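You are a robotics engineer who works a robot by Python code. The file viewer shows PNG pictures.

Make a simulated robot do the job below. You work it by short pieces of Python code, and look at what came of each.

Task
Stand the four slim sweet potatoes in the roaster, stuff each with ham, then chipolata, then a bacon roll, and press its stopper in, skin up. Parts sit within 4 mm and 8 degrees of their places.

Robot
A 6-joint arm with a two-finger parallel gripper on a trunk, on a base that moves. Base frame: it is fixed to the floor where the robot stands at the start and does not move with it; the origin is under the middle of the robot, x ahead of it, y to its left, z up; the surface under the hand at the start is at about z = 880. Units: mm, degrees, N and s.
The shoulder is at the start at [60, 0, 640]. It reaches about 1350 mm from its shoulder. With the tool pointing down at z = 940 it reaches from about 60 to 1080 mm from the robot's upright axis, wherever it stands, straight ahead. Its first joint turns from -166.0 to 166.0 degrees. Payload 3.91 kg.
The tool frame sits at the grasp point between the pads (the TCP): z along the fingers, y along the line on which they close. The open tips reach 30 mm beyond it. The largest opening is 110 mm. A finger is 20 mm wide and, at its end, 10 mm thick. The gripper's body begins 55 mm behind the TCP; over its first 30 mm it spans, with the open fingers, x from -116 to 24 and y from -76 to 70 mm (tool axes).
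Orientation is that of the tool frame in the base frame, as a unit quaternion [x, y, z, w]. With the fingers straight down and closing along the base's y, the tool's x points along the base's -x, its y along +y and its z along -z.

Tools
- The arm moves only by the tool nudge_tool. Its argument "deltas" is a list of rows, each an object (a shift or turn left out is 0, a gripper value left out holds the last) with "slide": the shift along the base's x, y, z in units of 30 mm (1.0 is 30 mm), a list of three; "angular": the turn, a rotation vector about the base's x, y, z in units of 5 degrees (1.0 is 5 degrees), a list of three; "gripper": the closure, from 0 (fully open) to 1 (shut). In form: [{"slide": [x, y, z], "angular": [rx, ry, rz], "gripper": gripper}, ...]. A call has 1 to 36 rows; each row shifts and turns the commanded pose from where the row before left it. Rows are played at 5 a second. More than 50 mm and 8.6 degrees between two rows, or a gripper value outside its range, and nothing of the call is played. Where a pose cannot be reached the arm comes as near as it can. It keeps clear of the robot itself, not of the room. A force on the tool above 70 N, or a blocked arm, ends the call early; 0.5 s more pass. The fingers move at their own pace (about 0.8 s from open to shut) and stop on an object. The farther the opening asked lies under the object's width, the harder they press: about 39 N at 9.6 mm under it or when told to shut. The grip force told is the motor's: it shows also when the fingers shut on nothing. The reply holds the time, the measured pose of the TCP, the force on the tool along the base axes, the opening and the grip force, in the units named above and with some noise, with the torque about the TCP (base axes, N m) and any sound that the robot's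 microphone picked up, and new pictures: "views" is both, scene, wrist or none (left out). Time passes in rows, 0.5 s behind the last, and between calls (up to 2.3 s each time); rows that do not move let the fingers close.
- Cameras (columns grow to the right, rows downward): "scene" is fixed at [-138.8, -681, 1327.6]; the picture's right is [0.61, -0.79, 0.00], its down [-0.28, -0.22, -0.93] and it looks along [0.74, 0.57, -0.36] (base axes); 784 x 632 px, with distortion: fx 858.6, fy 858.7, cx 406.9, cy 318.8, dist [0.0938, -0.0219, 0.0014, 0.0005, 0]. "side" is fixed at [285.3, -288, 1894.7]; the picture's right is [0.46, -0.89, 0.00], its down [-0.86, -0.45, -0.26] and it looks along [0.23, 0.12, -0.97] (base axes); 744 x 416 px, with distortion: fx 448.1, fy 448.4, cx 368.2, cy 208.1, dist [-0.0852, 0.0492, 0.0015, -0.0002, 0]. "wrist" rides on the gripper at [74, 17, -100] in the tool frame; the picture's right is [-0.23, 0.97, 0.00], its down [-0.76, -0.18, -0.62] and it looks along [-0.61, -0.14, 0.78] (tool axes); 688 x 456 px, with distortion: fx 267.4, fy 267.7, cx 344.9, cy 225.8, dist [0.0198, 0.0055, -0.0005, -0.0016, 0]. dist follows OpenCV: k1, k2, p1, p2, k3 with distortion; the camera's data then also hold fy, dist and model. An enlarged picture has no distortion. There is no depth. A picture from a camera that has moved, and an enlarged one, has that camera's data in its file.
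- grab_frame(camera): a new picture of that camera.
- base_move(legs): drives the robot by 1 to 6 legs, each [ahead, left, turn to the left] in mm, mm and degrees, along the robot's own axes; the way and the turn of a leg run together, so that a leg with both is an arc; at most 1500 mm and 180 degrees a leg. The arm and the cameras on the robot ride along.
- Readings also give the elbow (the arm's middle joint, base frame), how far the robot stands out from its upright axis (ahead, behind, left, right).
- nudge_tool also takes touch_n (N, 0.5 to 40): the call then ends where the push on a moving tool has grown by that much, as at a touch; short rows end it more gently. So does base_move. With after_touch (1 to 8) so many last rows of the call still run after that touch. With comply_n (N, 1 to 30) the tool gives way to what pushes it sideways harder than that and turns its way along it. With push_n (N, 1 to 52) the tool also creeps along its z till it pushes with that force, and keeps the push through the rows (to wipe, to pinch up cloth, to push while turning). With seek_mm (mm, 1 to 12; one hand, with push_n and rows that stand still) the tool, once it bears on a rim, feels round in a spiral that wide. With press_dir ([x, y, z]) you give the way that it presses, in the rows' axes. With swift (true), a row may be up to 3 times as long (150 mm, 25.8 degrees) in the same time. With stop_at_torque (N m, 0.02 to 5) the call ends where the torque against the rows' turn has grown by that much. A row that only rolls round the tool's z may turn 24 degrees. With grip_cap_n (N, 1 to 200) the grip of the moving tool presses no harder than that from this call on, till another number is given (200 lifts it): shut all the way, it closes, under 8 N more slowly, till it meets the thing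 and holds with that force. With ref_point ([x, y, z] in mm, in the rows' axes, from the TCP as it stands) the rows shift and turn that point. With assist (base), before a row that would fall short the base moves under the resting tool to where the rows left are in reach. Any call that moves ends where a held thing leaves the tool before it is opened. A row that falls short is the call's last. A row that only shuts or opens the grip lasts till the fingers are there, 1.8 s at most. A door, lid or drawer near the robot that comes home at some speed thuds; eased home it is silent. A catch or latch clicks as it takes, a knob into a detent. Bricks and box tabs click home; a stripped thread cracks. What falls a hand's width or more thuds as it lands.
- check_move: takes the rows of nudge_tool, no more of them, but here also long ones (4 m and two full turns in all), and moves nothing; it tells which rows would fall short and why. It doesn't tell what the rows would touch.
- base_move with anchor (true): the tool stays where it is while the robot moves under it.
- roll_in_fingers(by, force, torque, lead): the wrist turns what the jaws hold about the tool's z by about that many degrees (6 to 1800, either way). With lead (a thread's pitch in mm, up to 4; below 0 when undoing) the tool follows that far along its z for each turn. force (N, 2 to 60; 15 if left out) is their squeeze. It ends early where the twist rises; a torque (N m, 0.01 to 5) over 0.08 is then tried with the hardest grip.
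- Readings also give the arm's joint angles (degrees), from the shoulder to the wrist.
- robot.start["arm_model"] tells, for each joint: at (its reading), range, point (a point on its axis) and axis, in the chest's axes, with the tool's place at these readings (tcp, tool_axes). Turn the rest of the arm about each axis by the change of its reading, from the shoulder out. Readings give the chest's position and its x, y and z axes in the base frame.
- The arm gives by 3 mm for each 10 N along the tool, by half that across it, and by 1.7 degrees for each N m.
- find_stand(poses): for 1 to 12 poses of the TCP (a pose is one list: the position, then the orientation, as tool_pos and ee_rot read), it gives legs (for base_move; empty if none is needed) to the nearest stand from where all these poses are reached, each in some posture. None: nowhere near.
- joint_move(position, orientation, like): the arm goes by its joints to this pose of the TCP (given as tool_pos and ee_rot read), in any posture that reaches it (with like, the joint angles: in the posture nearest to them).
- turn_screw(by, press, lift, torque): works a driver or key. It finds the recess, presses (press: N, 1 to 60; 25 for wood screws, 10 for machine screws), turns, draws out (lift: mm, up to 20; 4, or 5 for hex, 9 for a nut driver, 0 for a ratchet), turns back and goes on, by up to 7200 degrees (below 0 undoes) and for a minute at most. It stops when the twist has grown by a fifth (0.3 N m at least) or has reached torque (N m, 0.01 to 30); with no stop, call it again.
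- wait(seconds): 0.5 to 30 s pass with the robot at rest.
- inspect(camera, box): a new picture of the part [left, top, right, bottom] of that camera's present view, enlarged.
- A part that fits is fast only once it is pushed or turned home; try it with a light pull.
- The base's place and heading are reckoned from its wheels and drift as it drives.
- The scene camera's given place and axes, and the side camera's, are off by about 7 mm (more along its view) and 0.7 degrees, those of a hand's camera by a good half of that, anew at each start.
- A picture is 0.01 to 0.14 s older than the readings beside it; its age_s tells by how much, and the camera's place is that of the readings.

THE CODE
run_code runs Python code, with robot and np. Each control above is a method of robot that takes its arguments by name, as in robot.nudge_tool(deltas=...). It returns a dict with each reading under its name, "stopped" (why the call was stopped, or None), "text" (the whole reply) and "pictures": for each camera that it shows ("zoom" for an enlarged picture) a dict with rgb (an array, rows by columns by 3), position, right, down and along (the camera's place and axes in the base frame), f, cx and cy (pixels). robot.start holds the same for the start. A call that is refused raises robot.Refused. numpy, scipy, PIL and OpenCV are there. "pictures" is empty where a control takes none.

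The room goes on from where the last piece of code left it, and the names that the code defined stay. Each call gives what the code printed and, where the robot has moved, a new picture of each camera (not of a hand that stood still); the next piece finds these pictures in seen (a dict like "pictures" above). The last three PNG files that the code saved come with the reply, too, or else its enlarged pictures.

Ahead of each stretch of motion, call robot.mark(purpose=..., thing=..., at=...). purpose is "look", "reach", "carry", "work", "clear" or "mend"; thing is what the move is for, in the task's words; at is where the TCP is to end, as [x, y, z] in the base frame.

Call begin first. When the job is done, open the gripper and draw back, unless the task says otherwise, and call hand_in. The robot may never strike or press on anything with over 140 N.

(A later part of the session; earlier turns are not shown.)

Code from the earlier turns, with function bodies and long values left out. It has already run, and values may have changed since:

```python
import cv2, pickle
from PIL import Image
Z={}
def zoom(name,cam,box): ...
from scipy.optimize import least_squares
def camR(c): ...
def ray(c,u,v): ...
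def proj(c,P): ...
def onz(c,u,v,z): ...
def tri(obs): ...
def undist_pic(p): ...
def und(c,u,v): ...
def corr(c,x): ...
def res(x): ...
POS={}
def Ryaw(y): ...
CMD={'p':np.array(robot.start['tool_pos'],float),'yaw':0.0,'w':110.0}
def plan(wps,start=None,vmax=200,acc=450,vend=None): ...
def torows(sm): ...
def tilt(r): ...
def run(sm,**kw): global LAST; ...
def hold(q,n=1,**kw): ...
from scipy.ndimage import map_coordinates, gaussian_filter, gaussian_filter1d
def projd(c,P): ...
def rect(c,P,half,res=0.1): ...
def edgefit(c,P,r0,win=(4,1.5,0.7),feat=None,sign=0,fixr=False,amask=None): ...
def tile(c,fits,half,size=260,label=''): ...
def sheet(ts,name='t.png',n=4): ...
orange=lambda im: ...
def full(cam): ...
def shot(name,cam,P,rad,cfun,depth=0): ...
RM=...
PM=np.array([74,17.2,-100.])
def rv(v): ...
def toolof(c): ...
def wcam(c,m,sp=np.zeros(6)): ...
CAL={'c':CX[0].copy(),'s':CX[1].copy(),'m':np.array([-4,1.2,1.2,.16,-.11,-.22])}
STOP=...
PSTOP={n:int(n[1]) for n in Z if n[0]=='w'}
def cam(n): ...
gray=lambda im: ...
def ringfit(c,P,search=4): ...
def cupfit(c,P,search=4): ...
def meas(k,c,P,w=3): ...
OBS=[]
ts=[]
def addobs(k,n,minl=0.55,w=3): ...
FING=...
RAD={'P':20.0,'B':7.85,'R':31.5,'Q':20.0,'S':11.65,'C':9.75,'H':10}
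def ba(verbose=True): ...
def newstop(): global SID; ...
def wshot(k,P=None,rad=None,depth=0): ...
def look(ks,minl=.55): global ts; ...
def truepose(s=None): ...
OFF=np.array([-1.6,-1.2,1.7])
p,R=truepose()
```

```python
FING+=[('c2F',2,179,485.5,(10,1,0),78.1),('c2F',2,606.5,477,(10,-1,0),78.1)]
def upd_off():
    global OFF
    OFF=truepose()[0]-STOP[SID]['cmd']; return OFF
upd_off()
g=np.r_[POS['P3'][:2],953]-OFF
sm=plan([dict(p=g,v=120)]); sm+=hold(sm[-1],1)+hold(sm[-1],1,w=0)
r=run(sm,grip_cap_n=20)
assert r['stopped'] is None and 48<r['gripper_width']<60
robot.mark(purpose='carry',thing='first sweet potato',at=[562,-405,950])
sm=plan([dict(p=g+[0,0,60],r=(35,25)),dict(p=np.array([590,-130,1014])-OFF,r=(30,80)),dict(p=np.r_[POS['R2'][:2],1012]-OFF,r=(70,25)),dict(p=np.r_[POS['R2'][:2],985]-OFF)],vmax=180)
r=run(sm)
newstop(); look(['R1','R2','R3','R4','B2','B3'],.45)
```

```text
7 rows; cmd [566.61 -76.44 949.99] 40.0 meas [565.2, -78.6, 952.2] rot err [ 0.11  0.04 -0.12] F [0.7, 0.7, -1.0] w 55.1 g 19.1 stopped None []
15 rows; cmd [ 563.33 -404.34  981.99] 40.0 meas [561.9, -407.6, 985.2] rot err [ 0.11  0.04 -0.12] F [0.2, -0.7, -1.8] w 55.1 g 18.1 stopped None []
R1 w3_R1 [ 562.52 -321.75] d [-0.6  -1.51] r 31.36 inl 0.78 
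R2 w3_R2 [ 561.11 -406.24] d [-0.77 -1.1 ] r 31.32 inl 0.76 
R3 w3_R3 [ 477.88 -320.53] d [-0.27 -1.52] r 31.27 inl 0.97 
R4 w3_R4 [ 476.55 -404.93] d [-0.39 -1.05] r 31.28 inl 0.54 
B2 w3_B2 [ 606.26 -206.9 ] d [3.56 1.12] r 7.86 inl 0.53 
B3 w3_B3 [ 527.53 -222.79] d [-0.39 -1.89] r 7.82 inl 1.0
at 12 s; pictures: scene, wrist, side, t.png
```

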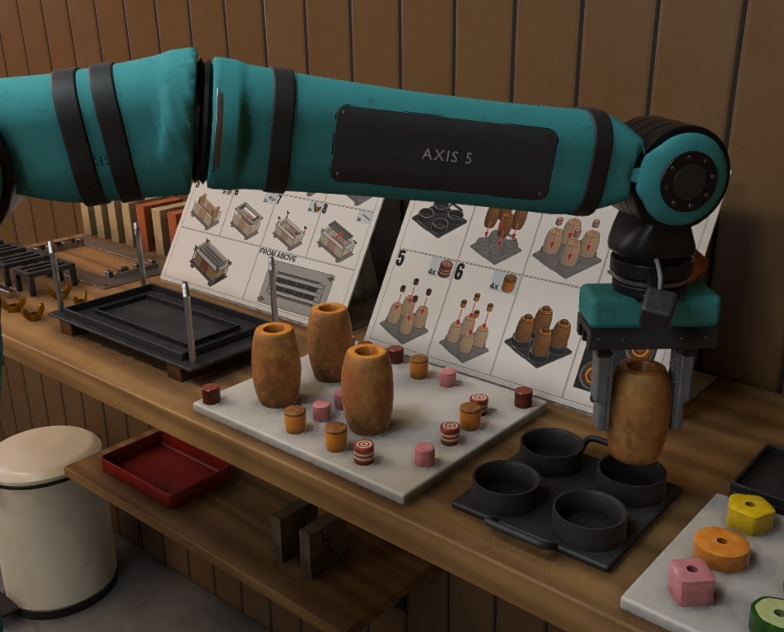

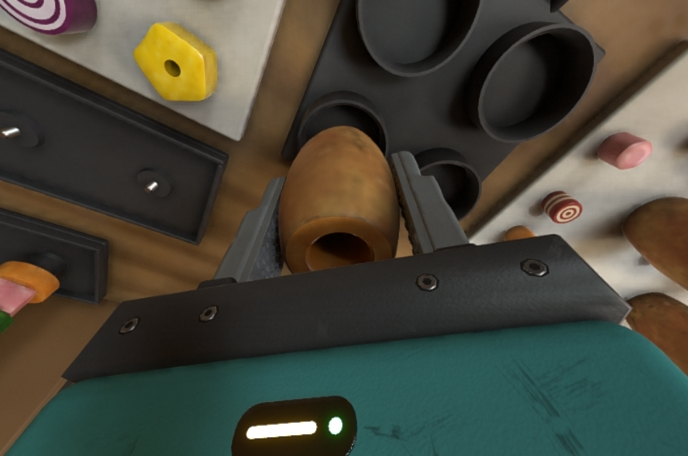

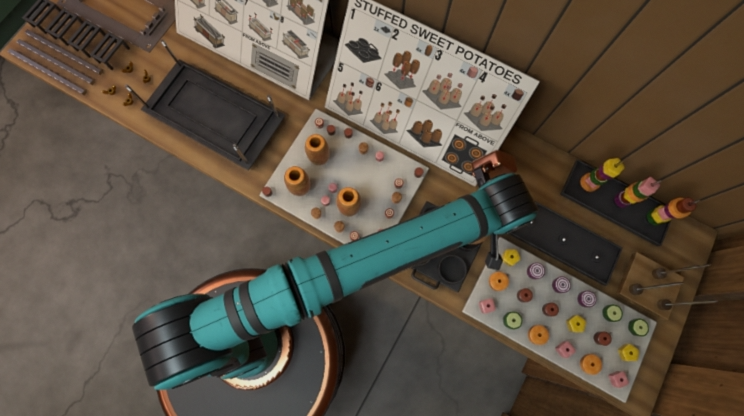

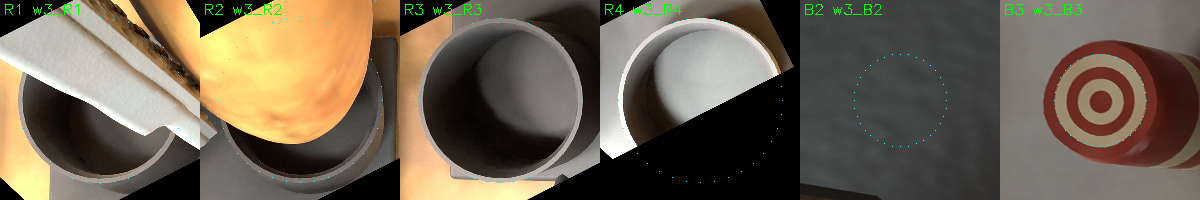

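```python
OBS[:]=[o for o in OBS if o['n'] not in('w3_B2',)]
ba()
p,R=truepose(); print(p, POS['R2']-p)
def heldtop(k,h):
    p,R=truepose(); P=p+R@np.array([0,0,h]); n=wshot(k+'held',P,26 if k[0]=='P' else 17); c=cam(n); f=meas(k,c,P)
    t=R.T@(f['P']-p); print('held',k,'tool',t,'base',f['P']-p,'r',round(f['r'],2),'inl',round(f['inl'],2)); return f,c
f,c=heldtop('P',-28.3)
full('scene'); c2=shot('c3P','scene',f['P'],40,lambda c:corr(c,CAL['c']),100); f2=meas('P',c2,f['P']); print(f2['P']-p,f2['r'],f2['inl'])
sheet([tile(c,[f],26),tile(c2,[f2],26)]); Image.fromarray(Z['c3P']['rgb']).save('f.png')
```

```text
cost 37.6 rms [0.32 0.33 0.75] [1.08 0.98] m [-3.48  1.2  -0.69  0.14  0.08 -0.3 ] +- [0.28 0.24 0.32 0.07 0.08 0.07] bias [ 0.52  0.4  -1.5 ] pad [ 0.92 -0.06]
{'B': (np.float64(910.26), np.float64(7.87)), 'P': (np.float64(981.23), np.float64(20.13)), 'R': (np.float64(908.22), np.float64(31.52))}
stop 0 sp [ 0.1   0.69 -1.96  0.02 -0.01  0.02] true-cmd [-0.1  -0.14  0.47] true-meas [-0.1  -0.14  0.47]
stop 1 sp [ 0.57  0.36 -1.68 -0.   -0.01 -0.04] true-cmd [-0.96 -1.82  1.92] true-meas [ 1.15 -0.53  0.02]
stop 2 sp [ 0.6  -0.08 -1.37 -0.03  0.   -0.08] true-cmd [-1.29 -1.17  2.88] true-meas [-0.54 -0.08 -0.72]
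stop 3 sp [ 0.79  0.63 -1.   -0.01  0.03  0.04] true-cmd [-1.78 -2.47  3.15] true-meas [-0.35  0.79 -0.06]
{'B1': [652.8, 32.0], 'B2': [602.8, -208.6], 'B3': [527.9, -221.5], 'B4': [443.5, -175.1], 'P1': [490.2, -5.4], 'P2': [577.8, -8.4], 'P3': [565.3, -77.6], 'P3old': [581.9, -121.5], 'P4': [501.6, -132.1], 'R1': [563.2, -321.0], 'R2': [561.9, -406.1], 'R3': [478.0, -319.8], 'R4': [476.8, -404.8]}
[ 561.55 -406.81  985.14] [  0.31   0.75 -76.91]
held P tool [ -0.7   -0.46 -28.3 ] base [ 0.9   0.04 28.3 ] r 20.15 inl 0.78
[ 1.35  0.08 28.3 ] 20.02261241553583 0.7666666666666667
at 12 s; pictures: t.png, f.png
```

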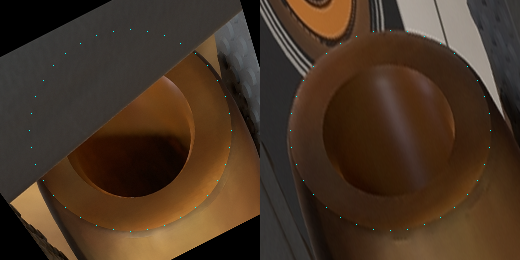

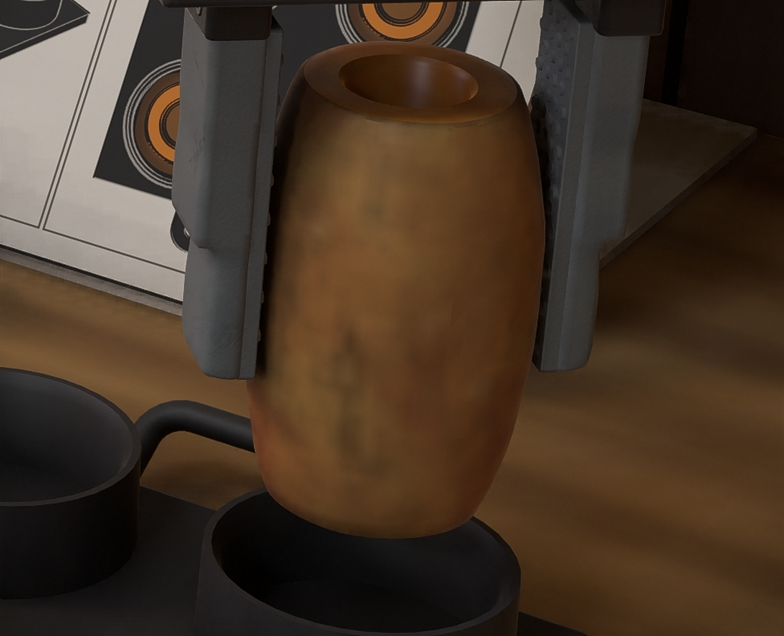

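```python
def overlay(n,circs,gain=1,c=None):
    c=c or cam(n); im=np.clip(c['rgb'].astype(float)*gain,0,255).astype(np.uint8).copy()
    for P,r,col in circs:
        A=np.radians(np.arange(0,360,4)); uv=projd(c,np.c_[P[0]+r*np.cos(A),P[1]+r*np.sin(A),np.full(len(A),P[2])])
        for u,v in uv: cv2.circle(im,(int(round(u)),int(round(v))),0,col,-1)
    return im
for n,k in [('sC','R3'),('sC','R2'),('w1R1','R1'),('w1R2','R2'),('w3_R3','R3'),('cC','R4')]:
    c=cam(n); im=gaussian_filter(c['rgb'].astype(float).mean(2),1); best=[]
    A=np.radians(np.arange(0,360,3))
    for z in np.arange(882,892,.25):
        for rr in np.arange(23,30,.25):
            P=np.c_[POS[k][0]+rr*np.cos(A),POS[k][1]+rr*np.sin(A),np.full(len(A),z)]
            t=(POS[k][2]-z)/(c['position'][2]-z); Q=P+(c['position']-P)*t; vis=np.hypot(*(Q-POS[k])[:,:2].T)<28.5
            D=np.c_[np.cos(A),np.sin(A),0*A]*.4; a=proj(c,P+D);b=proj(c,P-D)
            g=abs(map_coordinates(im,a.T[::-1],order=1,mode='nearest')-map_coordinates(im,b.T[::-1],order=1,mode='nearest'))
            best.append((g[vis].sum(),z,rr))
    print(n,k,np.array(sorted(best)[-1]))
b=891.2
im=overlay('cA',[(np.r_[POS['P1'][:2],b],21,(0,255,255)),(np.r_[POS['P1'][:2],b+45],28,(0,255,0)),(np.r_[POS['P2'][:2],b],21,(0,255,255))])
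im2=overlay('cB',[(np.r_[POS[k][:2],z],r,(0,255,255)) for k in ['B2','B3','B4'] for z,r in [(b+.8,10.5),(909.4,10.5)]])
Image.fromarray(cv2.resize(im2[380:560,80:480],None,fx=3,fy=3,interpolation=cv2.INTER_CUBIC)).save('f.png');Image.fromarray(im).save('t.png')
```

```text
sC R3 [363.92 891.    25.5 ]
sC R2 [304.8  890.25  23.5 ]
w1R1 R1 [342.83 886.75  27.25]
w1R2 R2 [187.57 886.5   27.5 ]
w3_R3 R3 [229.24 886.5   27.5 ]
cC R4 [131.74 887.25  26.25]
at 12 s; pictures: f.png, t.png
```

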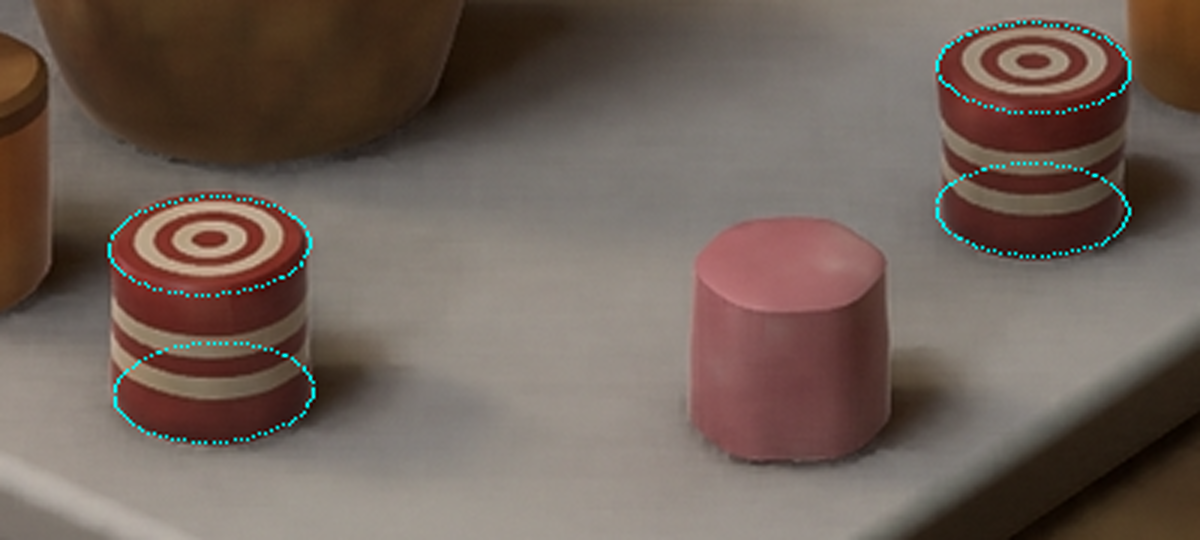

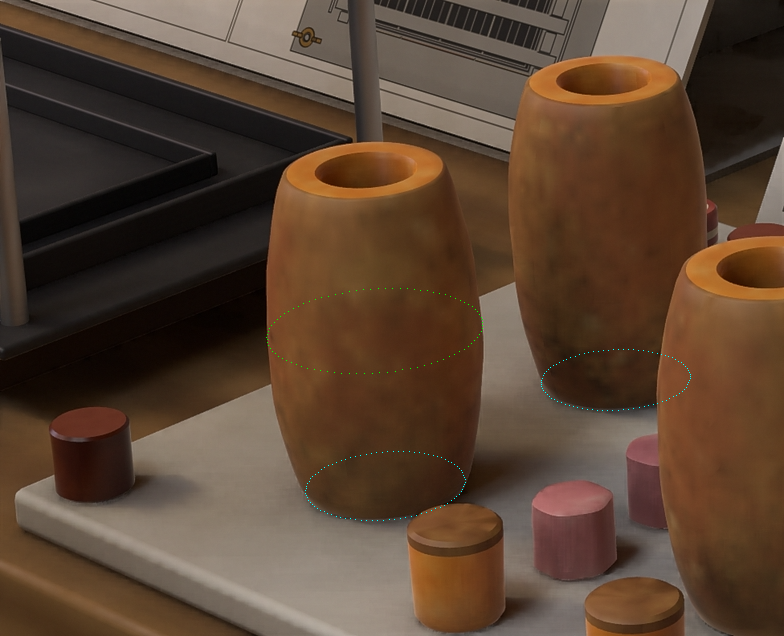

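```python
upd_off()
g=np.r_[POS['R2'][:2]-[1.0,0.05],947.6]-OFF
sm=plan([dict(p=g+[0,0,15],v=90),dict(p=g+[0,0,5],v=50),dict(p=g,v=18)]); sm+=hold(sm[-1],1)
r=run(sm)
```

```text
6 rows; cmd [ 562.64 -403.64  944.45] 40.0 meas [561.8, -404.5, 946.9] rot err [ 0.    0.   -0.12] F [0.3, -1.8, 0.9] w 55.1 g 18.5 stopped None []
at 14 s; pictures: scene, wrist, side
```

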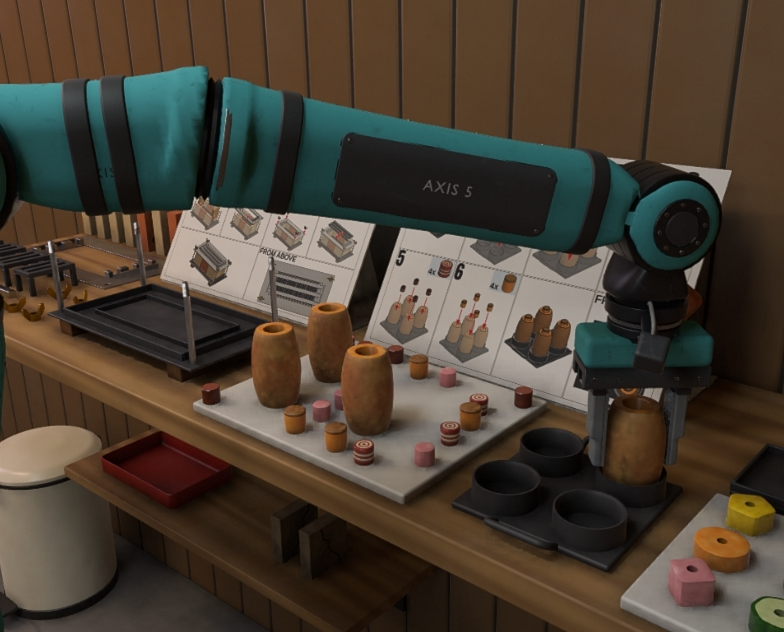

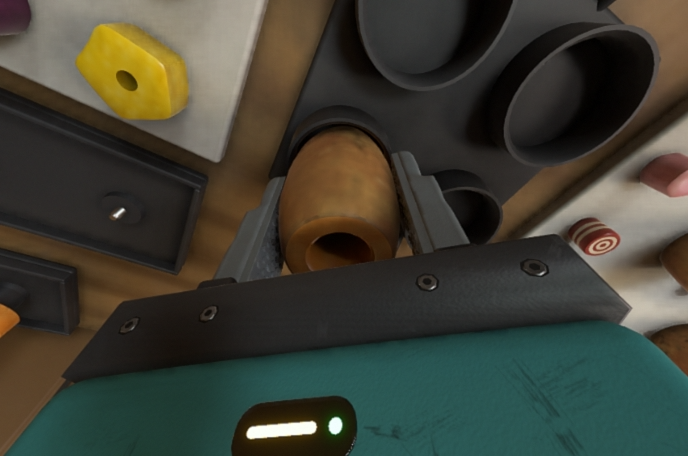

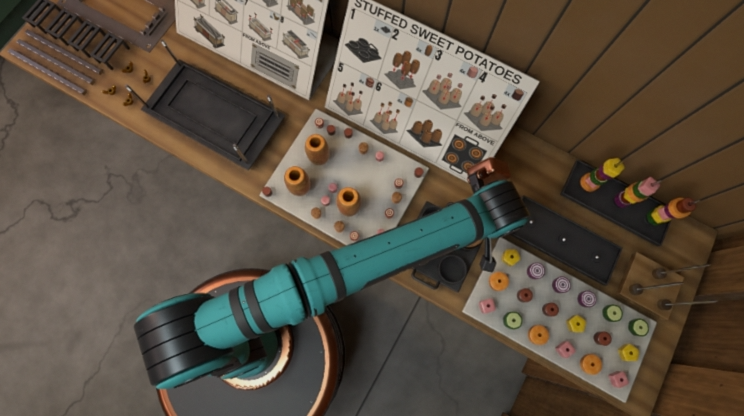

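```python
newstop(); look(['R1','R2','R3','R4','B3'],.45); ba(False)
p,R=truepose(); f,c=heldtop('P',-28.3); print(p,'off',p-CMD['p'],'potato-cup',f['P']-POS['R2'])
assert np.linalg.norm((f['P']-POS['R2'])[:2])<2
def leave_potato(nxt,yaw=40,w=78):
    robot.mark(purpose='clear',thing='sweet potato',at=[float(x) for x in CMD['p']+OFF+[0,0,75]])
    s0=dict(CMD,w=72); r=run(hold(s0,1))
leave_potato('P4')
robot.mark(purpose='reach',thing='second sweet potato',at=[501.6,-132,953])
OFF=np.array([-1.3,-1.2,2.9])
t=np.r_[POS['P4'][:2],1024]-OFF; a=CMD['p'].copy()
sm=plan([dict(p=np.r_[a[:2],1042],r=(32,50),w=78),dict(p=np.r_[t[:2],1042],r=(60,20)),dict(p=t)])
r=run(sm); newstop(); look(['P4','P2','P1','B2','B3'])
```

```text
R1 w4_R1 [ 563.02 -319.98] d [-0.13  1.04] r 31.4 inl 0.73 
R2 w4_R2 [ 562.02 -404.76] d [0.15 1.3 ] r 31.54 inl 0.66 
R3 w4_R3 [ 478.19 -319.04] d [0.18 0.74] r 31.35 inl 0.97 
R4 w4_R4 [ 477.01 -403.69] d [0.26 1.08] r 31.4 inl 0.53 
B3 w4_B3 [ 527.76 -221.08] d [-0.15  0.42] r 7.82 inl 1.0 
cost 42.5 rms [0.32 0.33 0.8 ] [1.08 0.97] m [-3.52  1.13 -0.64  0.12  0.08 -0.3 ] +- [0.26 0.22 0.31 0.06 0.08 0.07] bias [ 0.61  0.34 -1.6 ] pad [ 0.9  -0.07]
held P tool [ -0.55  -0.49 -28.3 ] base [ 0.79 -0.03 28.3 ] r 20.07 inl 0.72
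[ 561.38 -404.97  947.65] off [-1.26 -1.33  3.19] potato-cup [ 0.08  0.66 67.8 ]
1 rows; cmd [ 562.64 -403.64  944.45] 40.0 meas [560.5, -404.6, 945.8] rot err [ 0.11  0.04 -0.12] F [-0.7, -0.1, -0.1] w 72.0 g 0.1 stopped None []
13 rows; cmd [ 503.02 -130.73 1021.1 ] 40.0 meas [500.6, -133.0, 1023.7] rot err [ 0.07  0.15 -0.12] F [0.0, 0.6, 0.2] w 78.4 g 0.1 stopped None []
P4 w5_P4 [ 502.47 -131.37] d [0.75 0.55] r 20.13 inl 0.97 
P2 w5_P2 [577.12  -8.88] d [-0.75 -0.54] r 19.97 inl 0.42 SKIP
P1 w5_P1 [490.18  -3.94] d [-0.18  1.43] r 19.98 inl 0.45 SKIP
B2 w5_B2 [ 603.63 -208.  ] d [0.7  0.38] r 7.88 inl 1.0 
B3 w5_B3 [ 528.64 -220.99] d [0.56 0.29] r 7.86 inl 1.0
at 18 s; pictures: scene, wrist, side, t.png
```

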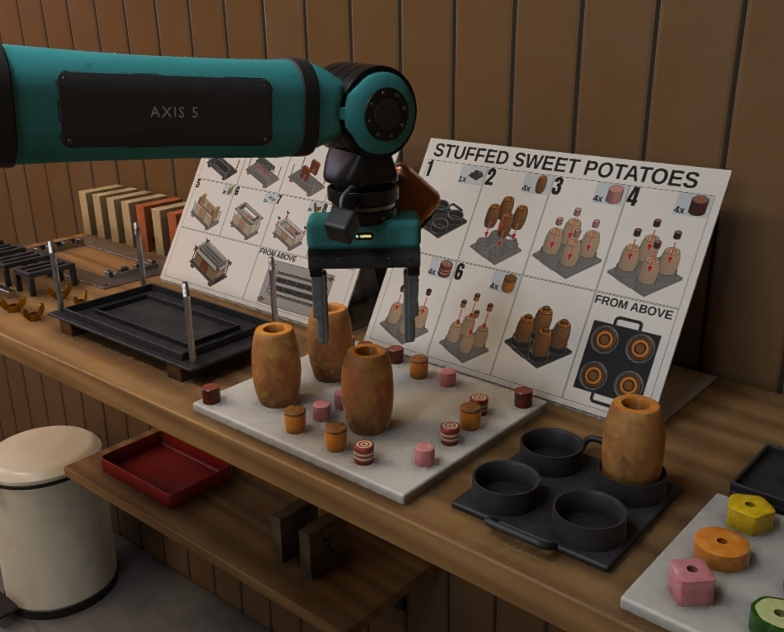

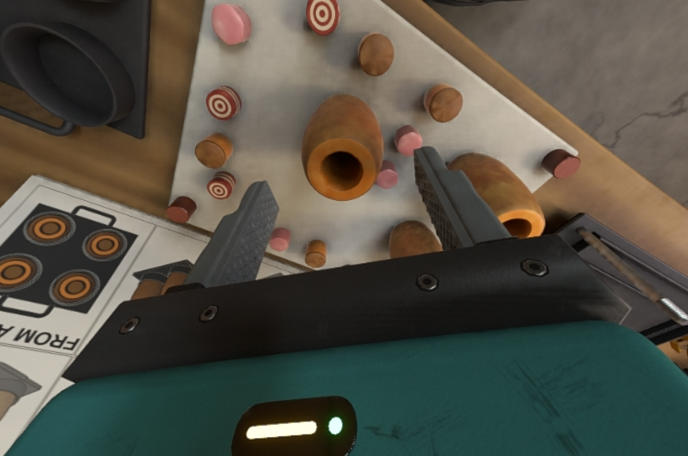

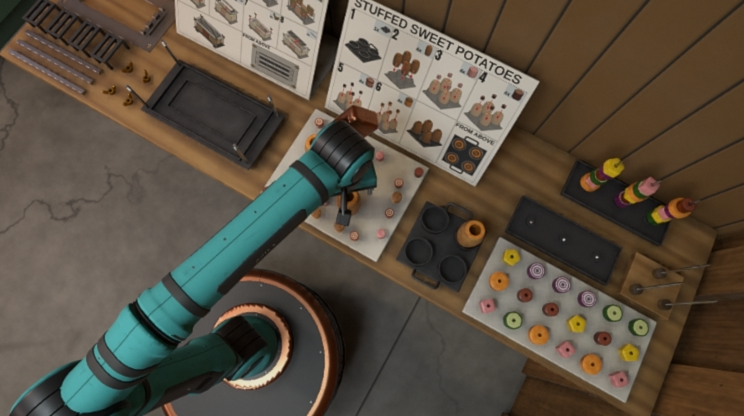

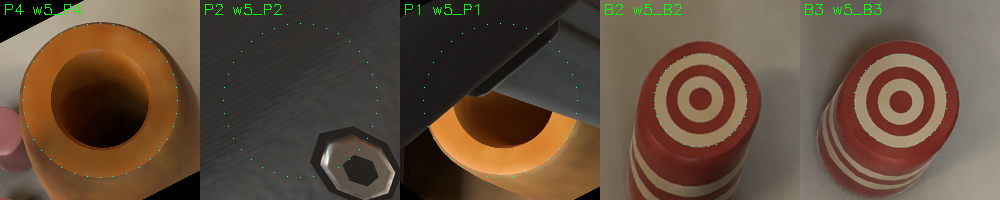

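```python
for k in POS:
    if k[0] in 'CHS': POS[k]=POS[k]+[0,-1.5,0.8]
look(['B4','R1','S2','S3','S4','S1','C1','C4','H2'],.6); ba(False)
print('off',upd_off())
def grab_potato(k,rk,name,via=None):
    g=np.r_[POS[k][:2],953]-OFF
    sm=plan([dict(p=g,v=120)]); sm+=hold(sm[-1],1)+hold(sm[-1],1,w=0)
    r=run(sm,grip_cap_n=20)
    assert r['stopped'] is None and 48<r['gripper_width']<60
    robot.mark(purpose='carry',thing=name,at=[float(POS[rk][0]),float(POS[rk][1]),948])
    w=[dict(p=g+[0,0,60],r=(25,30))]+([dict(p=np.array(via)-OFF,r=60)] if via is not None else [])+[dict(p=np.r_[POS[rk][:2],1012]-OFF,r=(70,25)),dict(p=np.r_[POS[rk][:2],985]-OFF)]
    r=run(plan(w,vmax=180)); assert r['stopped'] is None
    newstop()
OFF=(OFF+np.array([-1.3,-1.3,3.0]))/2
grab_potato('P4','R4','second sweet potato')
POS['Q2']=np.r_[POS['R2'][:2]+[0,.6],976.0]
look(['R1','R3','R4','B3','B4'],.5)
```

```text
B4 w5_B4 [ 444.2  -174.52] d [0.49 0.44] r 7.87 inl 1.0 
R1 w5_R1 [ 563.98 -320.54] d [0.65 0.15] r 31.5 inl 0.97 
S2 w5_S2 [ 568.93 -219.44] d [ 0.39 -0.44] r 11.72 inl 0.91 
S3 w5_S3 [ 447.16 -134.24] d [-0.19 -0.32] r 11.76 inl 0.97 
S4 w5_S4 [450.29 -72.44] d [-0.18 -0.19] r 12.02 inl 0.86 
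S1 w5_S1 [642.87 -94.26] d [0.74 0.44] r 11.73 inl 0.94 
C1 w5_C1 [443.66  57.7 ] d [-0.54  1.74] r 9.71 inl 0.93 
C4 w5_C4 [ 649.96 -237.89] d [ 0.75 -0.03] r 10.46 inl 0.88 
H2 w5_H2 [ 477.16 -225.81] d [ 0.43 -0.25] r 9.94 inl 0.65 
cost 44.2 rms [0.3  0.31 0.72] [1.09 0.97] m [-3.51  1.12 -0.62  0.11  0.07 -0.31] +- [0.25 0.21 0.3  0.06 0.07 0.07] bias [ 0.36  0.1  -1.72] pad [ 0.89 -0.07]
off [-1.65 -1.56  2.99]
7 rows; cmd [ 503.1  -130.61  950.  ] 40.0 meas [502.9, -133.3, 953.1] rot err [ 0.14  0.29 -0.12] F [-0.4, 0.3, 0.4] w 55.1 g 18.9 stopped None []
13 rows; cmd [ 478.33 -403.16  982.  ] 40.0 meas [475.9, -405.4, 984.1] rot err [ 0.    0.   -0.01] F [1.0, -0.1, -0.8] w 55.0 g 18.5 stopped None []
R1 w6_R1 [ 562.95 -322.17] d [-0.2  -1.32] r 31.45 inl 0.62 
R3 w6_R3 [ 478.19 -320.38] d [ 0.1  -0.71] r 31.62 inl 0.76 
R4 w6_R4 [ 476.85 -405.37] d [-0.   -0.78] r 31.59 inl 0.74 
B3 w6_B3 [ 529.25 -223.11] d [ 1.35 -1.67] r 8.3 inl 0.57 
B4 w6_B4 [ 443.75 -175.26] d [ 0.22 -0.16] r 7.88 inl 1.0
at 23 s; pictures: scene, wrist, side, t.png
```

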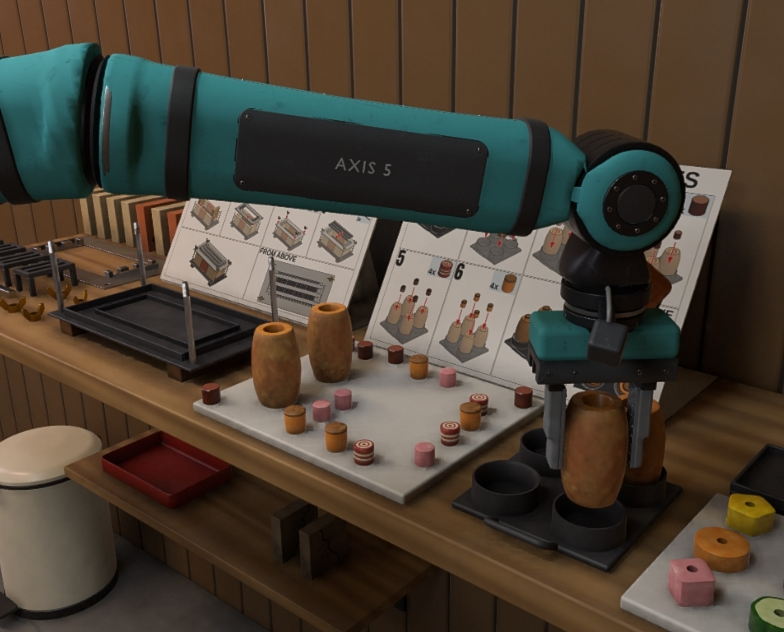

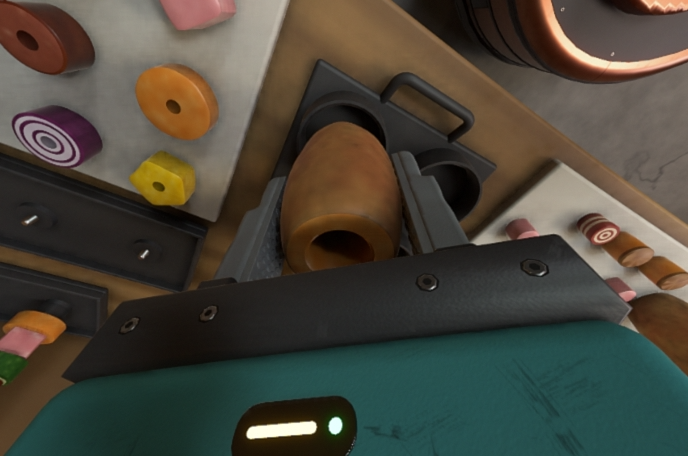

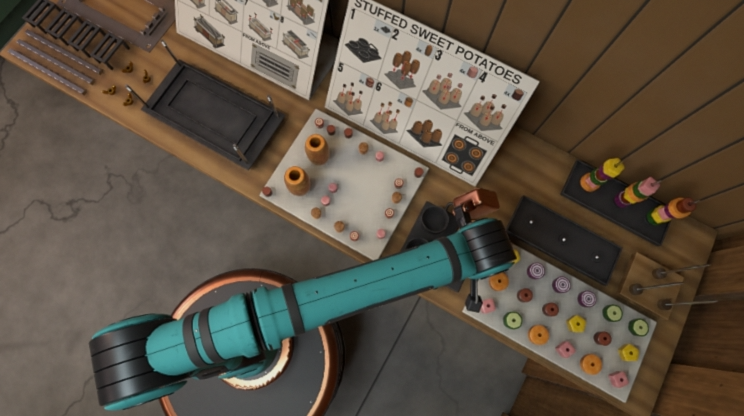

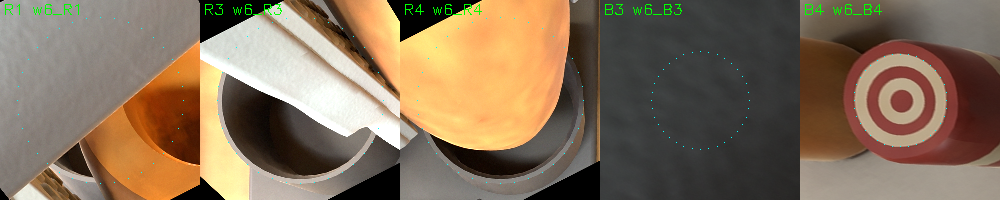

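```python
OBS[:]=[o for o in OBS if o['n'] not in('w6_R1','w6_B3')]
def occluded(c,Pts):
    if 'tool' not in c: return np.zeros(len(Pts),bool)
    p,R,w=c['tool']; o=R.T@(c['position']-p); D=(Pts-p)@R-o; out=np.zeros(len(Pts),bool); h=w/2
    boxes=[((-18,-66,-100),(18,66,-52))]
    for s in (1,-1):
        for (x,t,z0,z1) in [(11.5,12,0,31),(12,17,-60,3)]:
            ys=sorted([s*(h-.7),s*(h+t)]); boxes.append(((-x,ys[0],z0),(x,ys[1],z1)))
    for lo,hi in boxes:
        t0=(np.array(lo)-o)/D;t1=(np.array(hi)-o)/D; a=np.minimum(t0,t1).max(1);b=np.maximum(t0,t1).min(1); out|=(a<b)&(a<1)&(b>0)
    for (hx,hy,z0,z1,rr) in c.get('held',[]):
        for z in np.linspace(z0,z1,14):
            t=(z-o[2])/D[:,2]; Q=o+D*t[:,None]; out|=(t<0.995)&(np.hypot(Q[:,0]-hx,Q[:,1]-hy)<rr)
    return out
def cam(n):
    if n[0]!='w': return corr(Z[n],CAL[n[0]])
    s=PSTOP[n]; c=wcam(Z[n],CAL['m'],STOP[s]['sp'])
    if 'w' in STOP[s]: c['tool']=(*truepose(s),STOP[s]['w'])
    if 'held' not in n: c['held']=STOP[s].get('held',[])
    return c
def edgefit(c,P,r0,win=(4,1.5,0.7),feat=None,sign=0,fixr=False,amask=None):
    im=c['rgb'].astype(float); H,W=im.shape[:2]
    ims=[gaussian_filter(im[...,k],0.8) for k in range(3)] if feat is None else [gaussian_filter(feat(im),0.8)]
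    cx,cy,r=P[0],P[1],r0; A=np.radians(np.arange(0,360,3.0))
    if amask is not None: A=A[amask(A)]
    for w in win:
        rs=r+np.arange(-w,w+1e-6,0.04)
        X=cx+np.outer(np.cos(A),rs);Y=cy+np.outer(np.sin(A),rs); PP=np.c_[X.ravel(),Y.ravel(),np.full(X.size,P[2])]
        uv=projd(c,PP)
        ok=((uv[:,0]>2)&(uv[:,0]<W-3)&(uv[:,1]>2)&(uv[:,1]<H-3)&~occluded(c,PP)).reshape(X.shape).all(1)
        G=[gaussian_filter1d(map_coordinates(i,[uv[:,1],uv[:,0]],order=1,mode='nearest').reshape(X.shape),3,axis=1,order=1,mode='nearest') for i in ims]
        g=np.sqrt(sum(x**2 for x in G)) if sign==0 else sign*G[0]
        j=g.argmax(1); nv=ok.sum(); ok&=(j>0)&(j<len(rs)-1)
        ex=X[np.arange(len(A)),j][ok];ey=Y[np.arange(len(A)),j][ok]
        if len(ex)<10: return None
        s=least_squares(lambda p:np.r_[np.hypot(ex-p[0],ey-p[1])-(r0 if fixr else p[2]),(p[2]-r0)*.01],[cx,cy,r],loss='soft_l1' if w>2 else 'cauchy',f_scale=0.15)
        cx,cy,r=s.x
    e=np.hypot(ex-cx,ey-cy)-r
    return dict(P=np.array([cx,cy,P[2]]),r=r,inl=float((abs(e)<0.25).sum()/len(A)),vis=nv/len(A),pts=np.c_[ex,ey])
def set_potato(rk):
    ba(False); o=upd_off().copy(); p,R=truepose(); f,c=heldtop('P',-28.3); print('off',o)
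    o=(o+np.array([-1.3,-1.3,3.1]))/2
    g=np.r_[POS[rk][:2]-(f['P']-p)[:2],947.6]-o
    sm=plan([dict(p=g+[0,0,15],v=90),dict(p=g+[0,0,5],v=50),dict(p=g,v=18)]); sm+=hold(sm[-1],1)
    r=run(sm); newstop(); STOP[SID]['held']=[(0,0,-20,42,27.5)]
set_potato('R4'); look(['R3','R4','B4'],.3); ba(False)
p,R=truepose(); f,c=heldtop('P',-28.3); print(p,'off',p-CMD['p'],'potato-cup',f['P']-POS['R4'])
```

```text
cost 45.8 rms [0.3 0.3 0.7] [1.09 0.97] m [-3.47  1.15 -0.64  0.13  0.06 -0.31] +- [0.25 0.2  0.3  0.06 0.07 0.06] bias [ 0.29  0.19 -1.68] pad [ 0.91 -0.06]
held P tool [  0.35   0.43 -28.3 ] base [-0.58  0.08 28.3 ] r 20.26 inl 0.61
off [-2.06 -2.05  1.5 ]
6 rows; cmd [ 479.   -403.13  945.3 ] 40.0 meas [477.3, -406.0, 948.7] rot err [ 0.    0.   -0.01] F [0.3, -0.6, -1.4] w 55.0 g 18.4 stopped None []
R3 w7_R3 [ 478.66 -319.76] d [0.67 0.02] r 31.58 inl 0.36 
R4 w7_R4 [ 477.35 -404.6 ] d [0.62 0.13] r 31.48 inl 0.38 
B4 w7_B4 [ 443.9  -175.58] d [ 0.47 -0.44] r 7.81 inl 0.69 
cost 48.4 rms [0.3  0.31 0.71] [1.09 0.97] m [-3.45  1.15 -0.63  0.13  0.05 -0.31] +- [0.24 0.2  0.3  0.06 0.07 0.06] bias [ 0.12  0.09 -1.56] pad [ 0.91 -0.06]
held P tool [  0.39   0.41 -28.3 ] base [-0.6   0.05 28.3 ] r 20.24 inl 0.59
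[ 477.86 -405.55  947.87] off [-1.14 -2.42  2.57] potato-cup [ 0.59 -0.71 67.92]
at 25 s; pictures: scene, wrist, side, t.png
```

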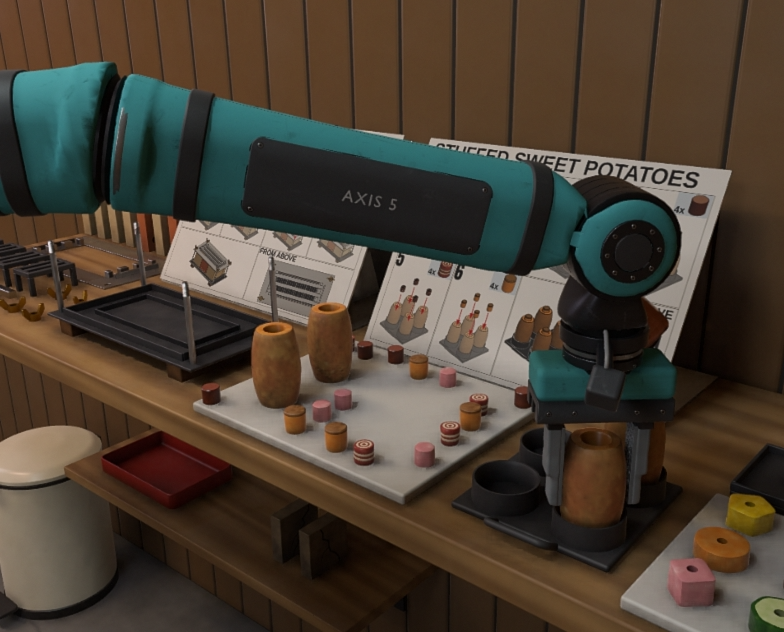

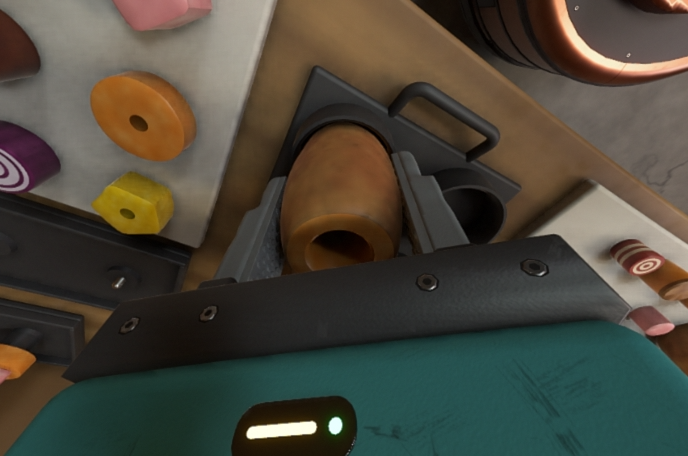

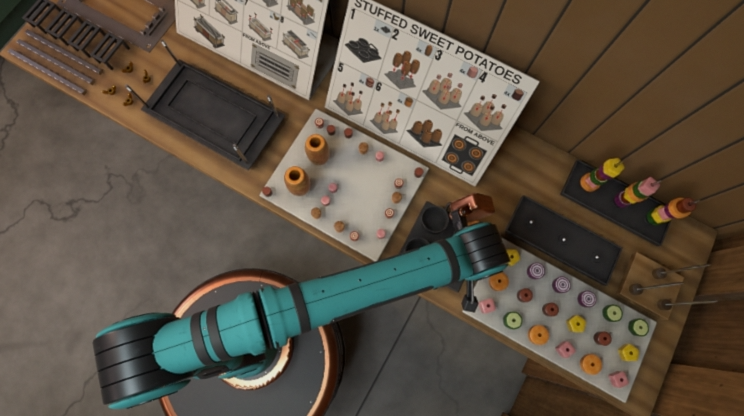

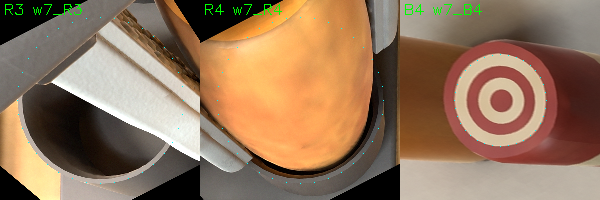

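```python
OFF0=np.array([-1.3,-1.5,2.8])
def leave_potato():
    robot.mark(purpose='clear',thing='sweet potato',at=[float(x) for x in CMD['p']+OFF0+[0,0,75]])
    r=run(hold(dict(CMD,w=70,p=CMD['p']-[0,0,.4]),1))
def to_potato(k,name):
    robot.mark(purpose='reach',thing=name,at=[float(POS[k][0]),float(POS[k][1]),953])
    t=np.r_[POS[k][:2],1024]-OFF0; a=CMD['p'].copy()
    r=run(plan([dict(p=np.r_[a[:2],1042],r=(32,50),w=72),dict(p=np.r_[t[:2],1042],r=(60,20),w=78),dict(p=t)])); assert r['stopped'] is None
    newstop()
leave_potato(); to_potato('P2','third sweet potato')
look(['P2','P1','B1','C2','C3','S1','H1','H4'],.45); ba(False); print(upd_off())
```

```text
1 rows; cmd [ 479.   -403.13  944.9 ] 40.0 meas [476.9, -405.9, 947.9] rot err [ 0.11  0.04 -0.01] F [0.1, -0.4, 0.1] w 70.3 g 0.0 stopped None []
17 rows; cmd [ 578.9    -7.03 1021.2 ] 40.0 meas [577.7, -9.7, 1024.2] rot err [-0.07 -0.15 -0.01] F [0.2, 0.2, 0.6] w 76.3 g 0.1 stopped None []
P2 w8_P2 [578.08  -7.94] d [0.48 0.59] r 20.07 inl 0.89 
B1 w8_B1 [653.12  32.56] d [0.56 0.62] r 7.87 inl 1.0 
C2 w8_C2 [650.32  -1.21] d [1.05 1.17] r 9.96 inl 0.69 
C3 w8_C3 none
H1 w8_H1 [ 643.34 -137.15] d [0.39 0.46] r 9.92 inl 0.78 
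cost 49.2 rms [0.29 0.3  0.69] [1.09 0.98] m [-3.46  1.16 -0.64  0.13  0.06 -0.3 ] +- [0.24 0.2  0.29 0.05 0.07 0.06] bias [ 0.1  -0.06 -1.54] pad [ 0.91 -0.06]
[-1.43 -2.02  2.96]
at 29 s; pictures: scene, wrist, side, t.png
```

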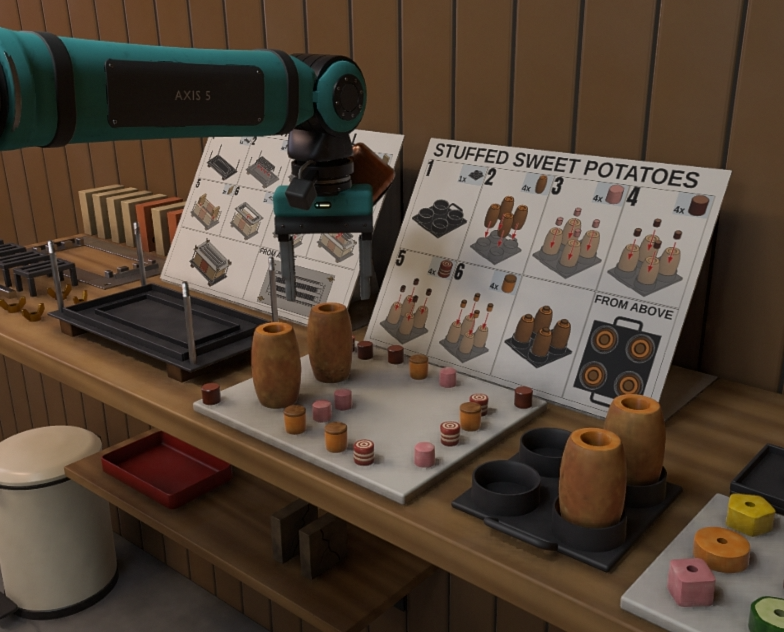

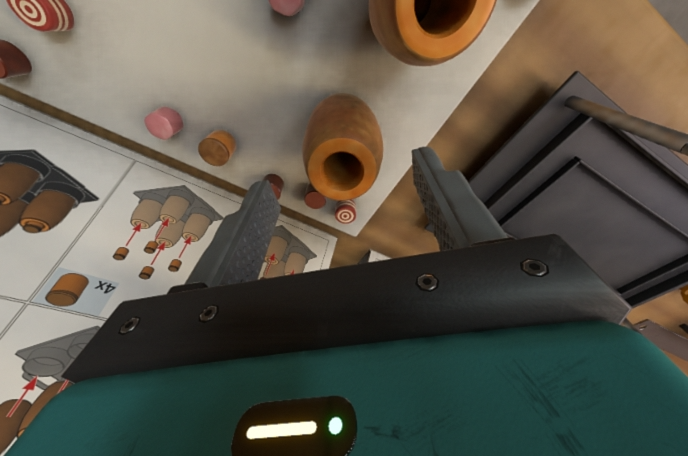

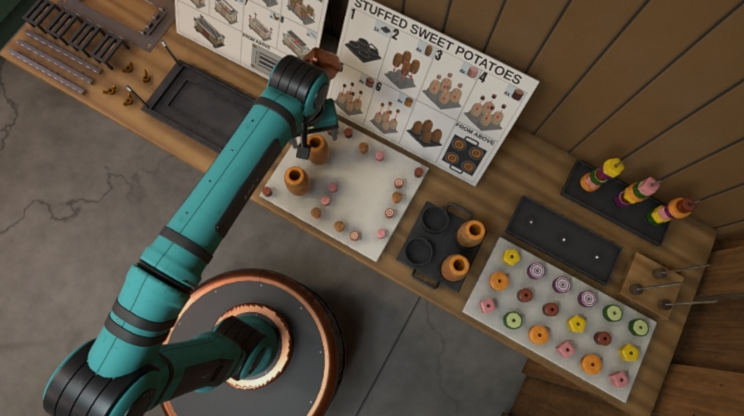

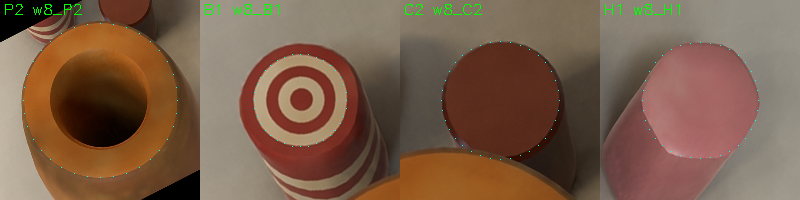

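```python
_m=meas
def meas(k,c,P,w=3): return _m('P' if k[0]=='Q' else k,c,P,w)
NF=[0]
def flook(ks,cams=('scene','side'),minl=.6,add=True):
    global ts
    ts=[]; out={}
    for cm in cams:
        full(cm); a='c' if cm=='scene' else 's'; NF[0]+=1
        for k in ks:
            n='%s%d_%s'%(a,NF[0]+100,k); shot(n,cm,POS[k],38 if k[0]=='R' else 27,lambda c:corr(c,CAL[a])); out[a,k]=addobs(k,n,minl if add else 9)
    sheet(ts,'f.png',n=6); return out
POS['Q2']=np.r_[POS['R2'][:2]+[0,.6],975.8]; POS['Q4']=np.r_[POS['R4'][:2]+[.6,-.7],975.8]
flook(['Q2','Q4'])
OFF=(OFF+OFF0)/2
grab_potato('P2','R1','third sweet potato'); STOP[SID]['held']=[(0,0,-20,52,27)]
look(['R1','R3','Q4','B3','B4'],.3)
```

```text
Q2 c101_Q2 [ 562.4  -405.07] d [0.6  0.47] r 20.11 inl 0.95 
Q4 c101_Q4 [ 478.07 -405.58] d [ 0.8 -0. ] r 20.08 inl 0.97 
Q2 s102_Q2 [ 561.54 -405.48] d [-0.26  0.06] r 20.1 inl 1.0 
Q4 s102_Q4 [ 477.32 -405.9 ] d [ 0.05 -0.31] r 20.1 inl 1.0 
7 rows; cmd [579.04  -6.84 950.12] 40.0 meas [577.2, -9.0, 952.4] rot err [-0.12  0.32 -0.01] F [0.2, -0.1, 0.4] w 54.4 g 18.9 stopped None []
14 rows; cmd [ 564.41 -319.37  982.12] 40.0 meas [561.7, -321.1, 984.1] rot err [ 0.03  0.25 -0.12] F [0.5, 0.0, -1.6] w 54.4 g 19.6 stopped None []
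R1 w9_R1 [ 562.92 -320.41] d [-0.12  0.72] r 31.61 inl 0.46 
R3 w9_R3 [ 477.58 -319.24] d [-0.37  0.7 ] r 31.57 inl 0.53 
B3 w9_B3 [ 527.47 -220.67] d [-0.33  1.  ] r 7.88 inl 1.0 
B4 w9_B4 [ 443.04 -174.5 ] d [-0.34  0.79] r 7.84 inl 1.0
at 36 s; pictures: scene, wrist, side, f.png, t.png
```

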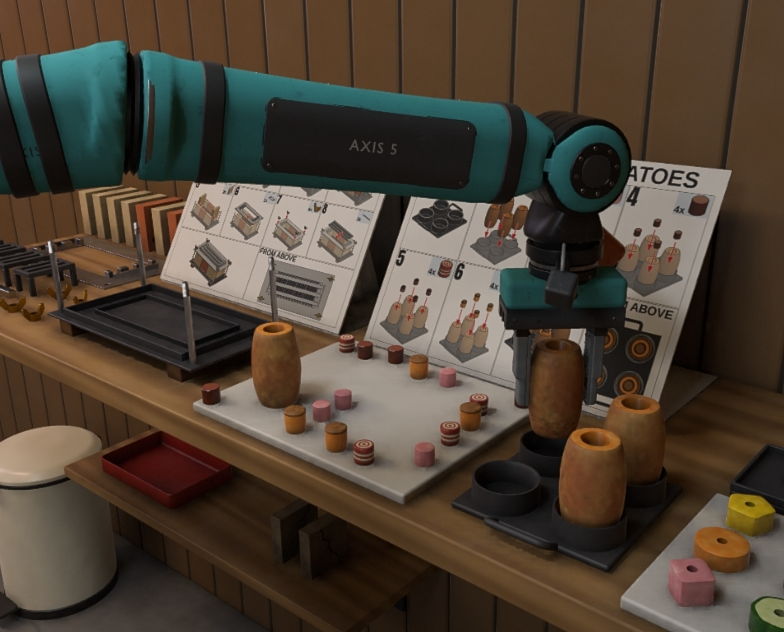

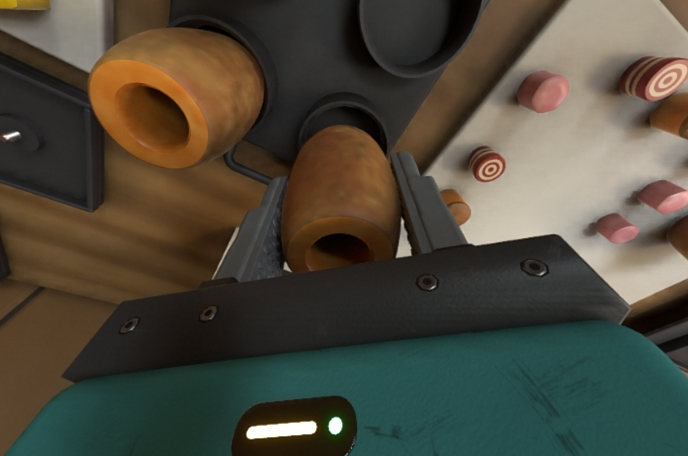

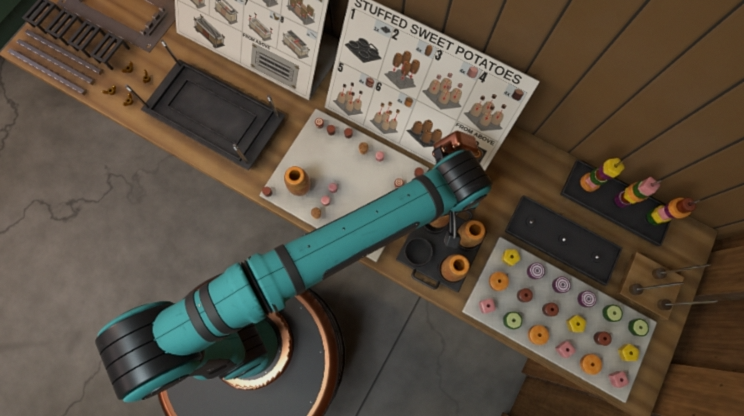

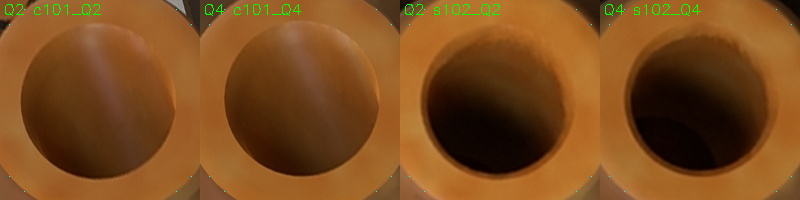

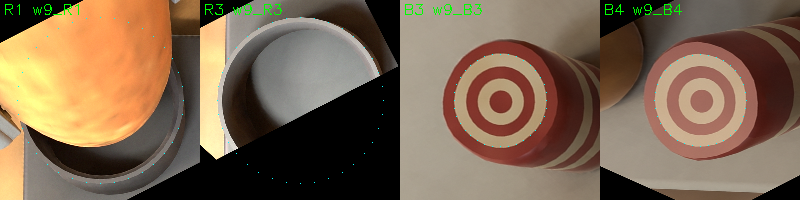

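```python
look(['Q2','H2','H3','H4'],.55)
set_potato('R1'); look(['R1','R3','Q2','B3','B4'],.3); ba(False)
p,R=truepose(); f,c=heldtop('P',-28.3); print(p,'off',p-CMD['p'],'potato-cup',f['P']-POS['R1'])
assert np.linalg.norm((f['P']-POS['R1'])[:2])<1.8 and p[2]<949 and LAST['stopped'] is None
POS['Q1']=np.r_[f['P'][:2],POS['Q2'][2]]
leave_potato(); to_potato('P1','fourth sweet potato')
look(['P1','B1','C1','S3','S4','H3','H4','B2'],.5); ba(False); print(upd_off())
```

```text
Q2 w9_Q2 [ 561.79 -405.35] d [-0.01  0.19] r 20.32 inl 1.0 
H2 w9_H2 [ 572.45 -373.56] d [0.68 0.45] r 10.29 inl 0.52 SKIP
H3 w9_H3 [486.38 -76.56] d [-1.04  0.01] r 9.96 inl 0.66 
H4 w9_H4 [522.08 -75.85] d [-0.9   0.61] r 9.94 inl 0.76 
cost 53.0 rms [0.31 0.29 0.65] [1.08 0.98] m [-3.48  1.11 -0.65  0.11  0.07 -0.3 ] +- [0.24 0.19 0.29 0.05 0.07 0.06] bias [ 0.04  0.01 -1.63] pad [ 0.9  -0.06]
held P tool [ -0.97   0.03 -28.3 ] base [ 0.83  0.64 28.3 ] r 20.29 inl 0.58
off [-1.88 -3.13  2.38]
6 rows; cmd [ 563.65 -319.38  944.86] 40.0 meas [562.2, -322.1, 948.7] rot err [ 0.03  0.25 -0.12] F [-0.3, 0.2, -0.4] w 54.4 g 18.8 stopped None []
R1 w10_R1 [ 563.68 -320.31] d [0.79 0.64] r 31.98 inl 0.39 
R3 w10_R3 [ 477.42 -319.19] d [-0.41  0.59] r 31.89 inl 0.52 
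Q2 w10_Q2 [ 562.91 -406.64] d [ 1.61 -1.38] r 20.66 inl 0.93 
B3 w10_B3 [ 527.88 -219.31] d [0.23 2.2 ] r 7.98 inl 1.0 
cost 56.7 rms [0.31 0.28 0.65] [1.08 0.98] m [-3.51  1.12 -0.6   0.11  0.07 -0.3 ] +- [0.23 0.19 0.29 0.05 0.06 0.06] bias [ 0.09  0.05 -1.68] pad [ 0.89 -0.07]
held P tool [ -0.9    0.06 -28.3 ] base [ 0.71  0.62 28.3 ] r 20.25 inl 0.57
[ 561.85 -322.57  947.89] off [-1.8  -3.19  3.02] potato-cup [-0.36 -1.09 67.81]
1 rows; cmd [ 563.65 -319.38  944.46] 40.0 meas [561.5, -322.9, 946.8] rot err [ 0.03  0.25 -0.12] F [-0.2, 0.2, 0.0] w 70.0 g 0.1 stopped None []
14 rows; cmd [ 491.38   -4.01 1021.2 ] 40.0 meas [490.0, -5.1, 1024.1] rot err [ 0.04 -0.11 -0.01] F [0.0, -0.5, -0.2] w 76.0 g 0.0 stopped None []
P1 w11_P1 [489.94  -5.89] d [-0.14 -0.38] r 20.07 inl 1.0 
B1 w11_B1 [652.61  31.74] d [ 0.12 -0.19] r 7.79 inl 0.78 
H3 w11_H3 [486.86 -77.71] d [ 0.28 -2.29] r 9.98 inl 0.7 
H4 w11_H4 [522.84 -77.14] d [ 0.38 -2.38] r 10.01 inl 0.65 
B2 w11_B2 [ 602.74 -209.14] d [ 0.18 -0.59] r 7.87 inl 1.0 
cost 59.1 rms [0.31 0.27 0.65] [1.08 0.99] m [-3.51  1.1  -0.62  0.1   0.07 -0.3 ] +- [0.23 0.18 0.28 0.05 0.06 0.06] bias [ 0.12  0.22 -1.71] pad [ 0.89 -0.06]
[-1.46 -2.59  3.16]
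at 41 s; pictures: scene, wrist, side, t.png
```

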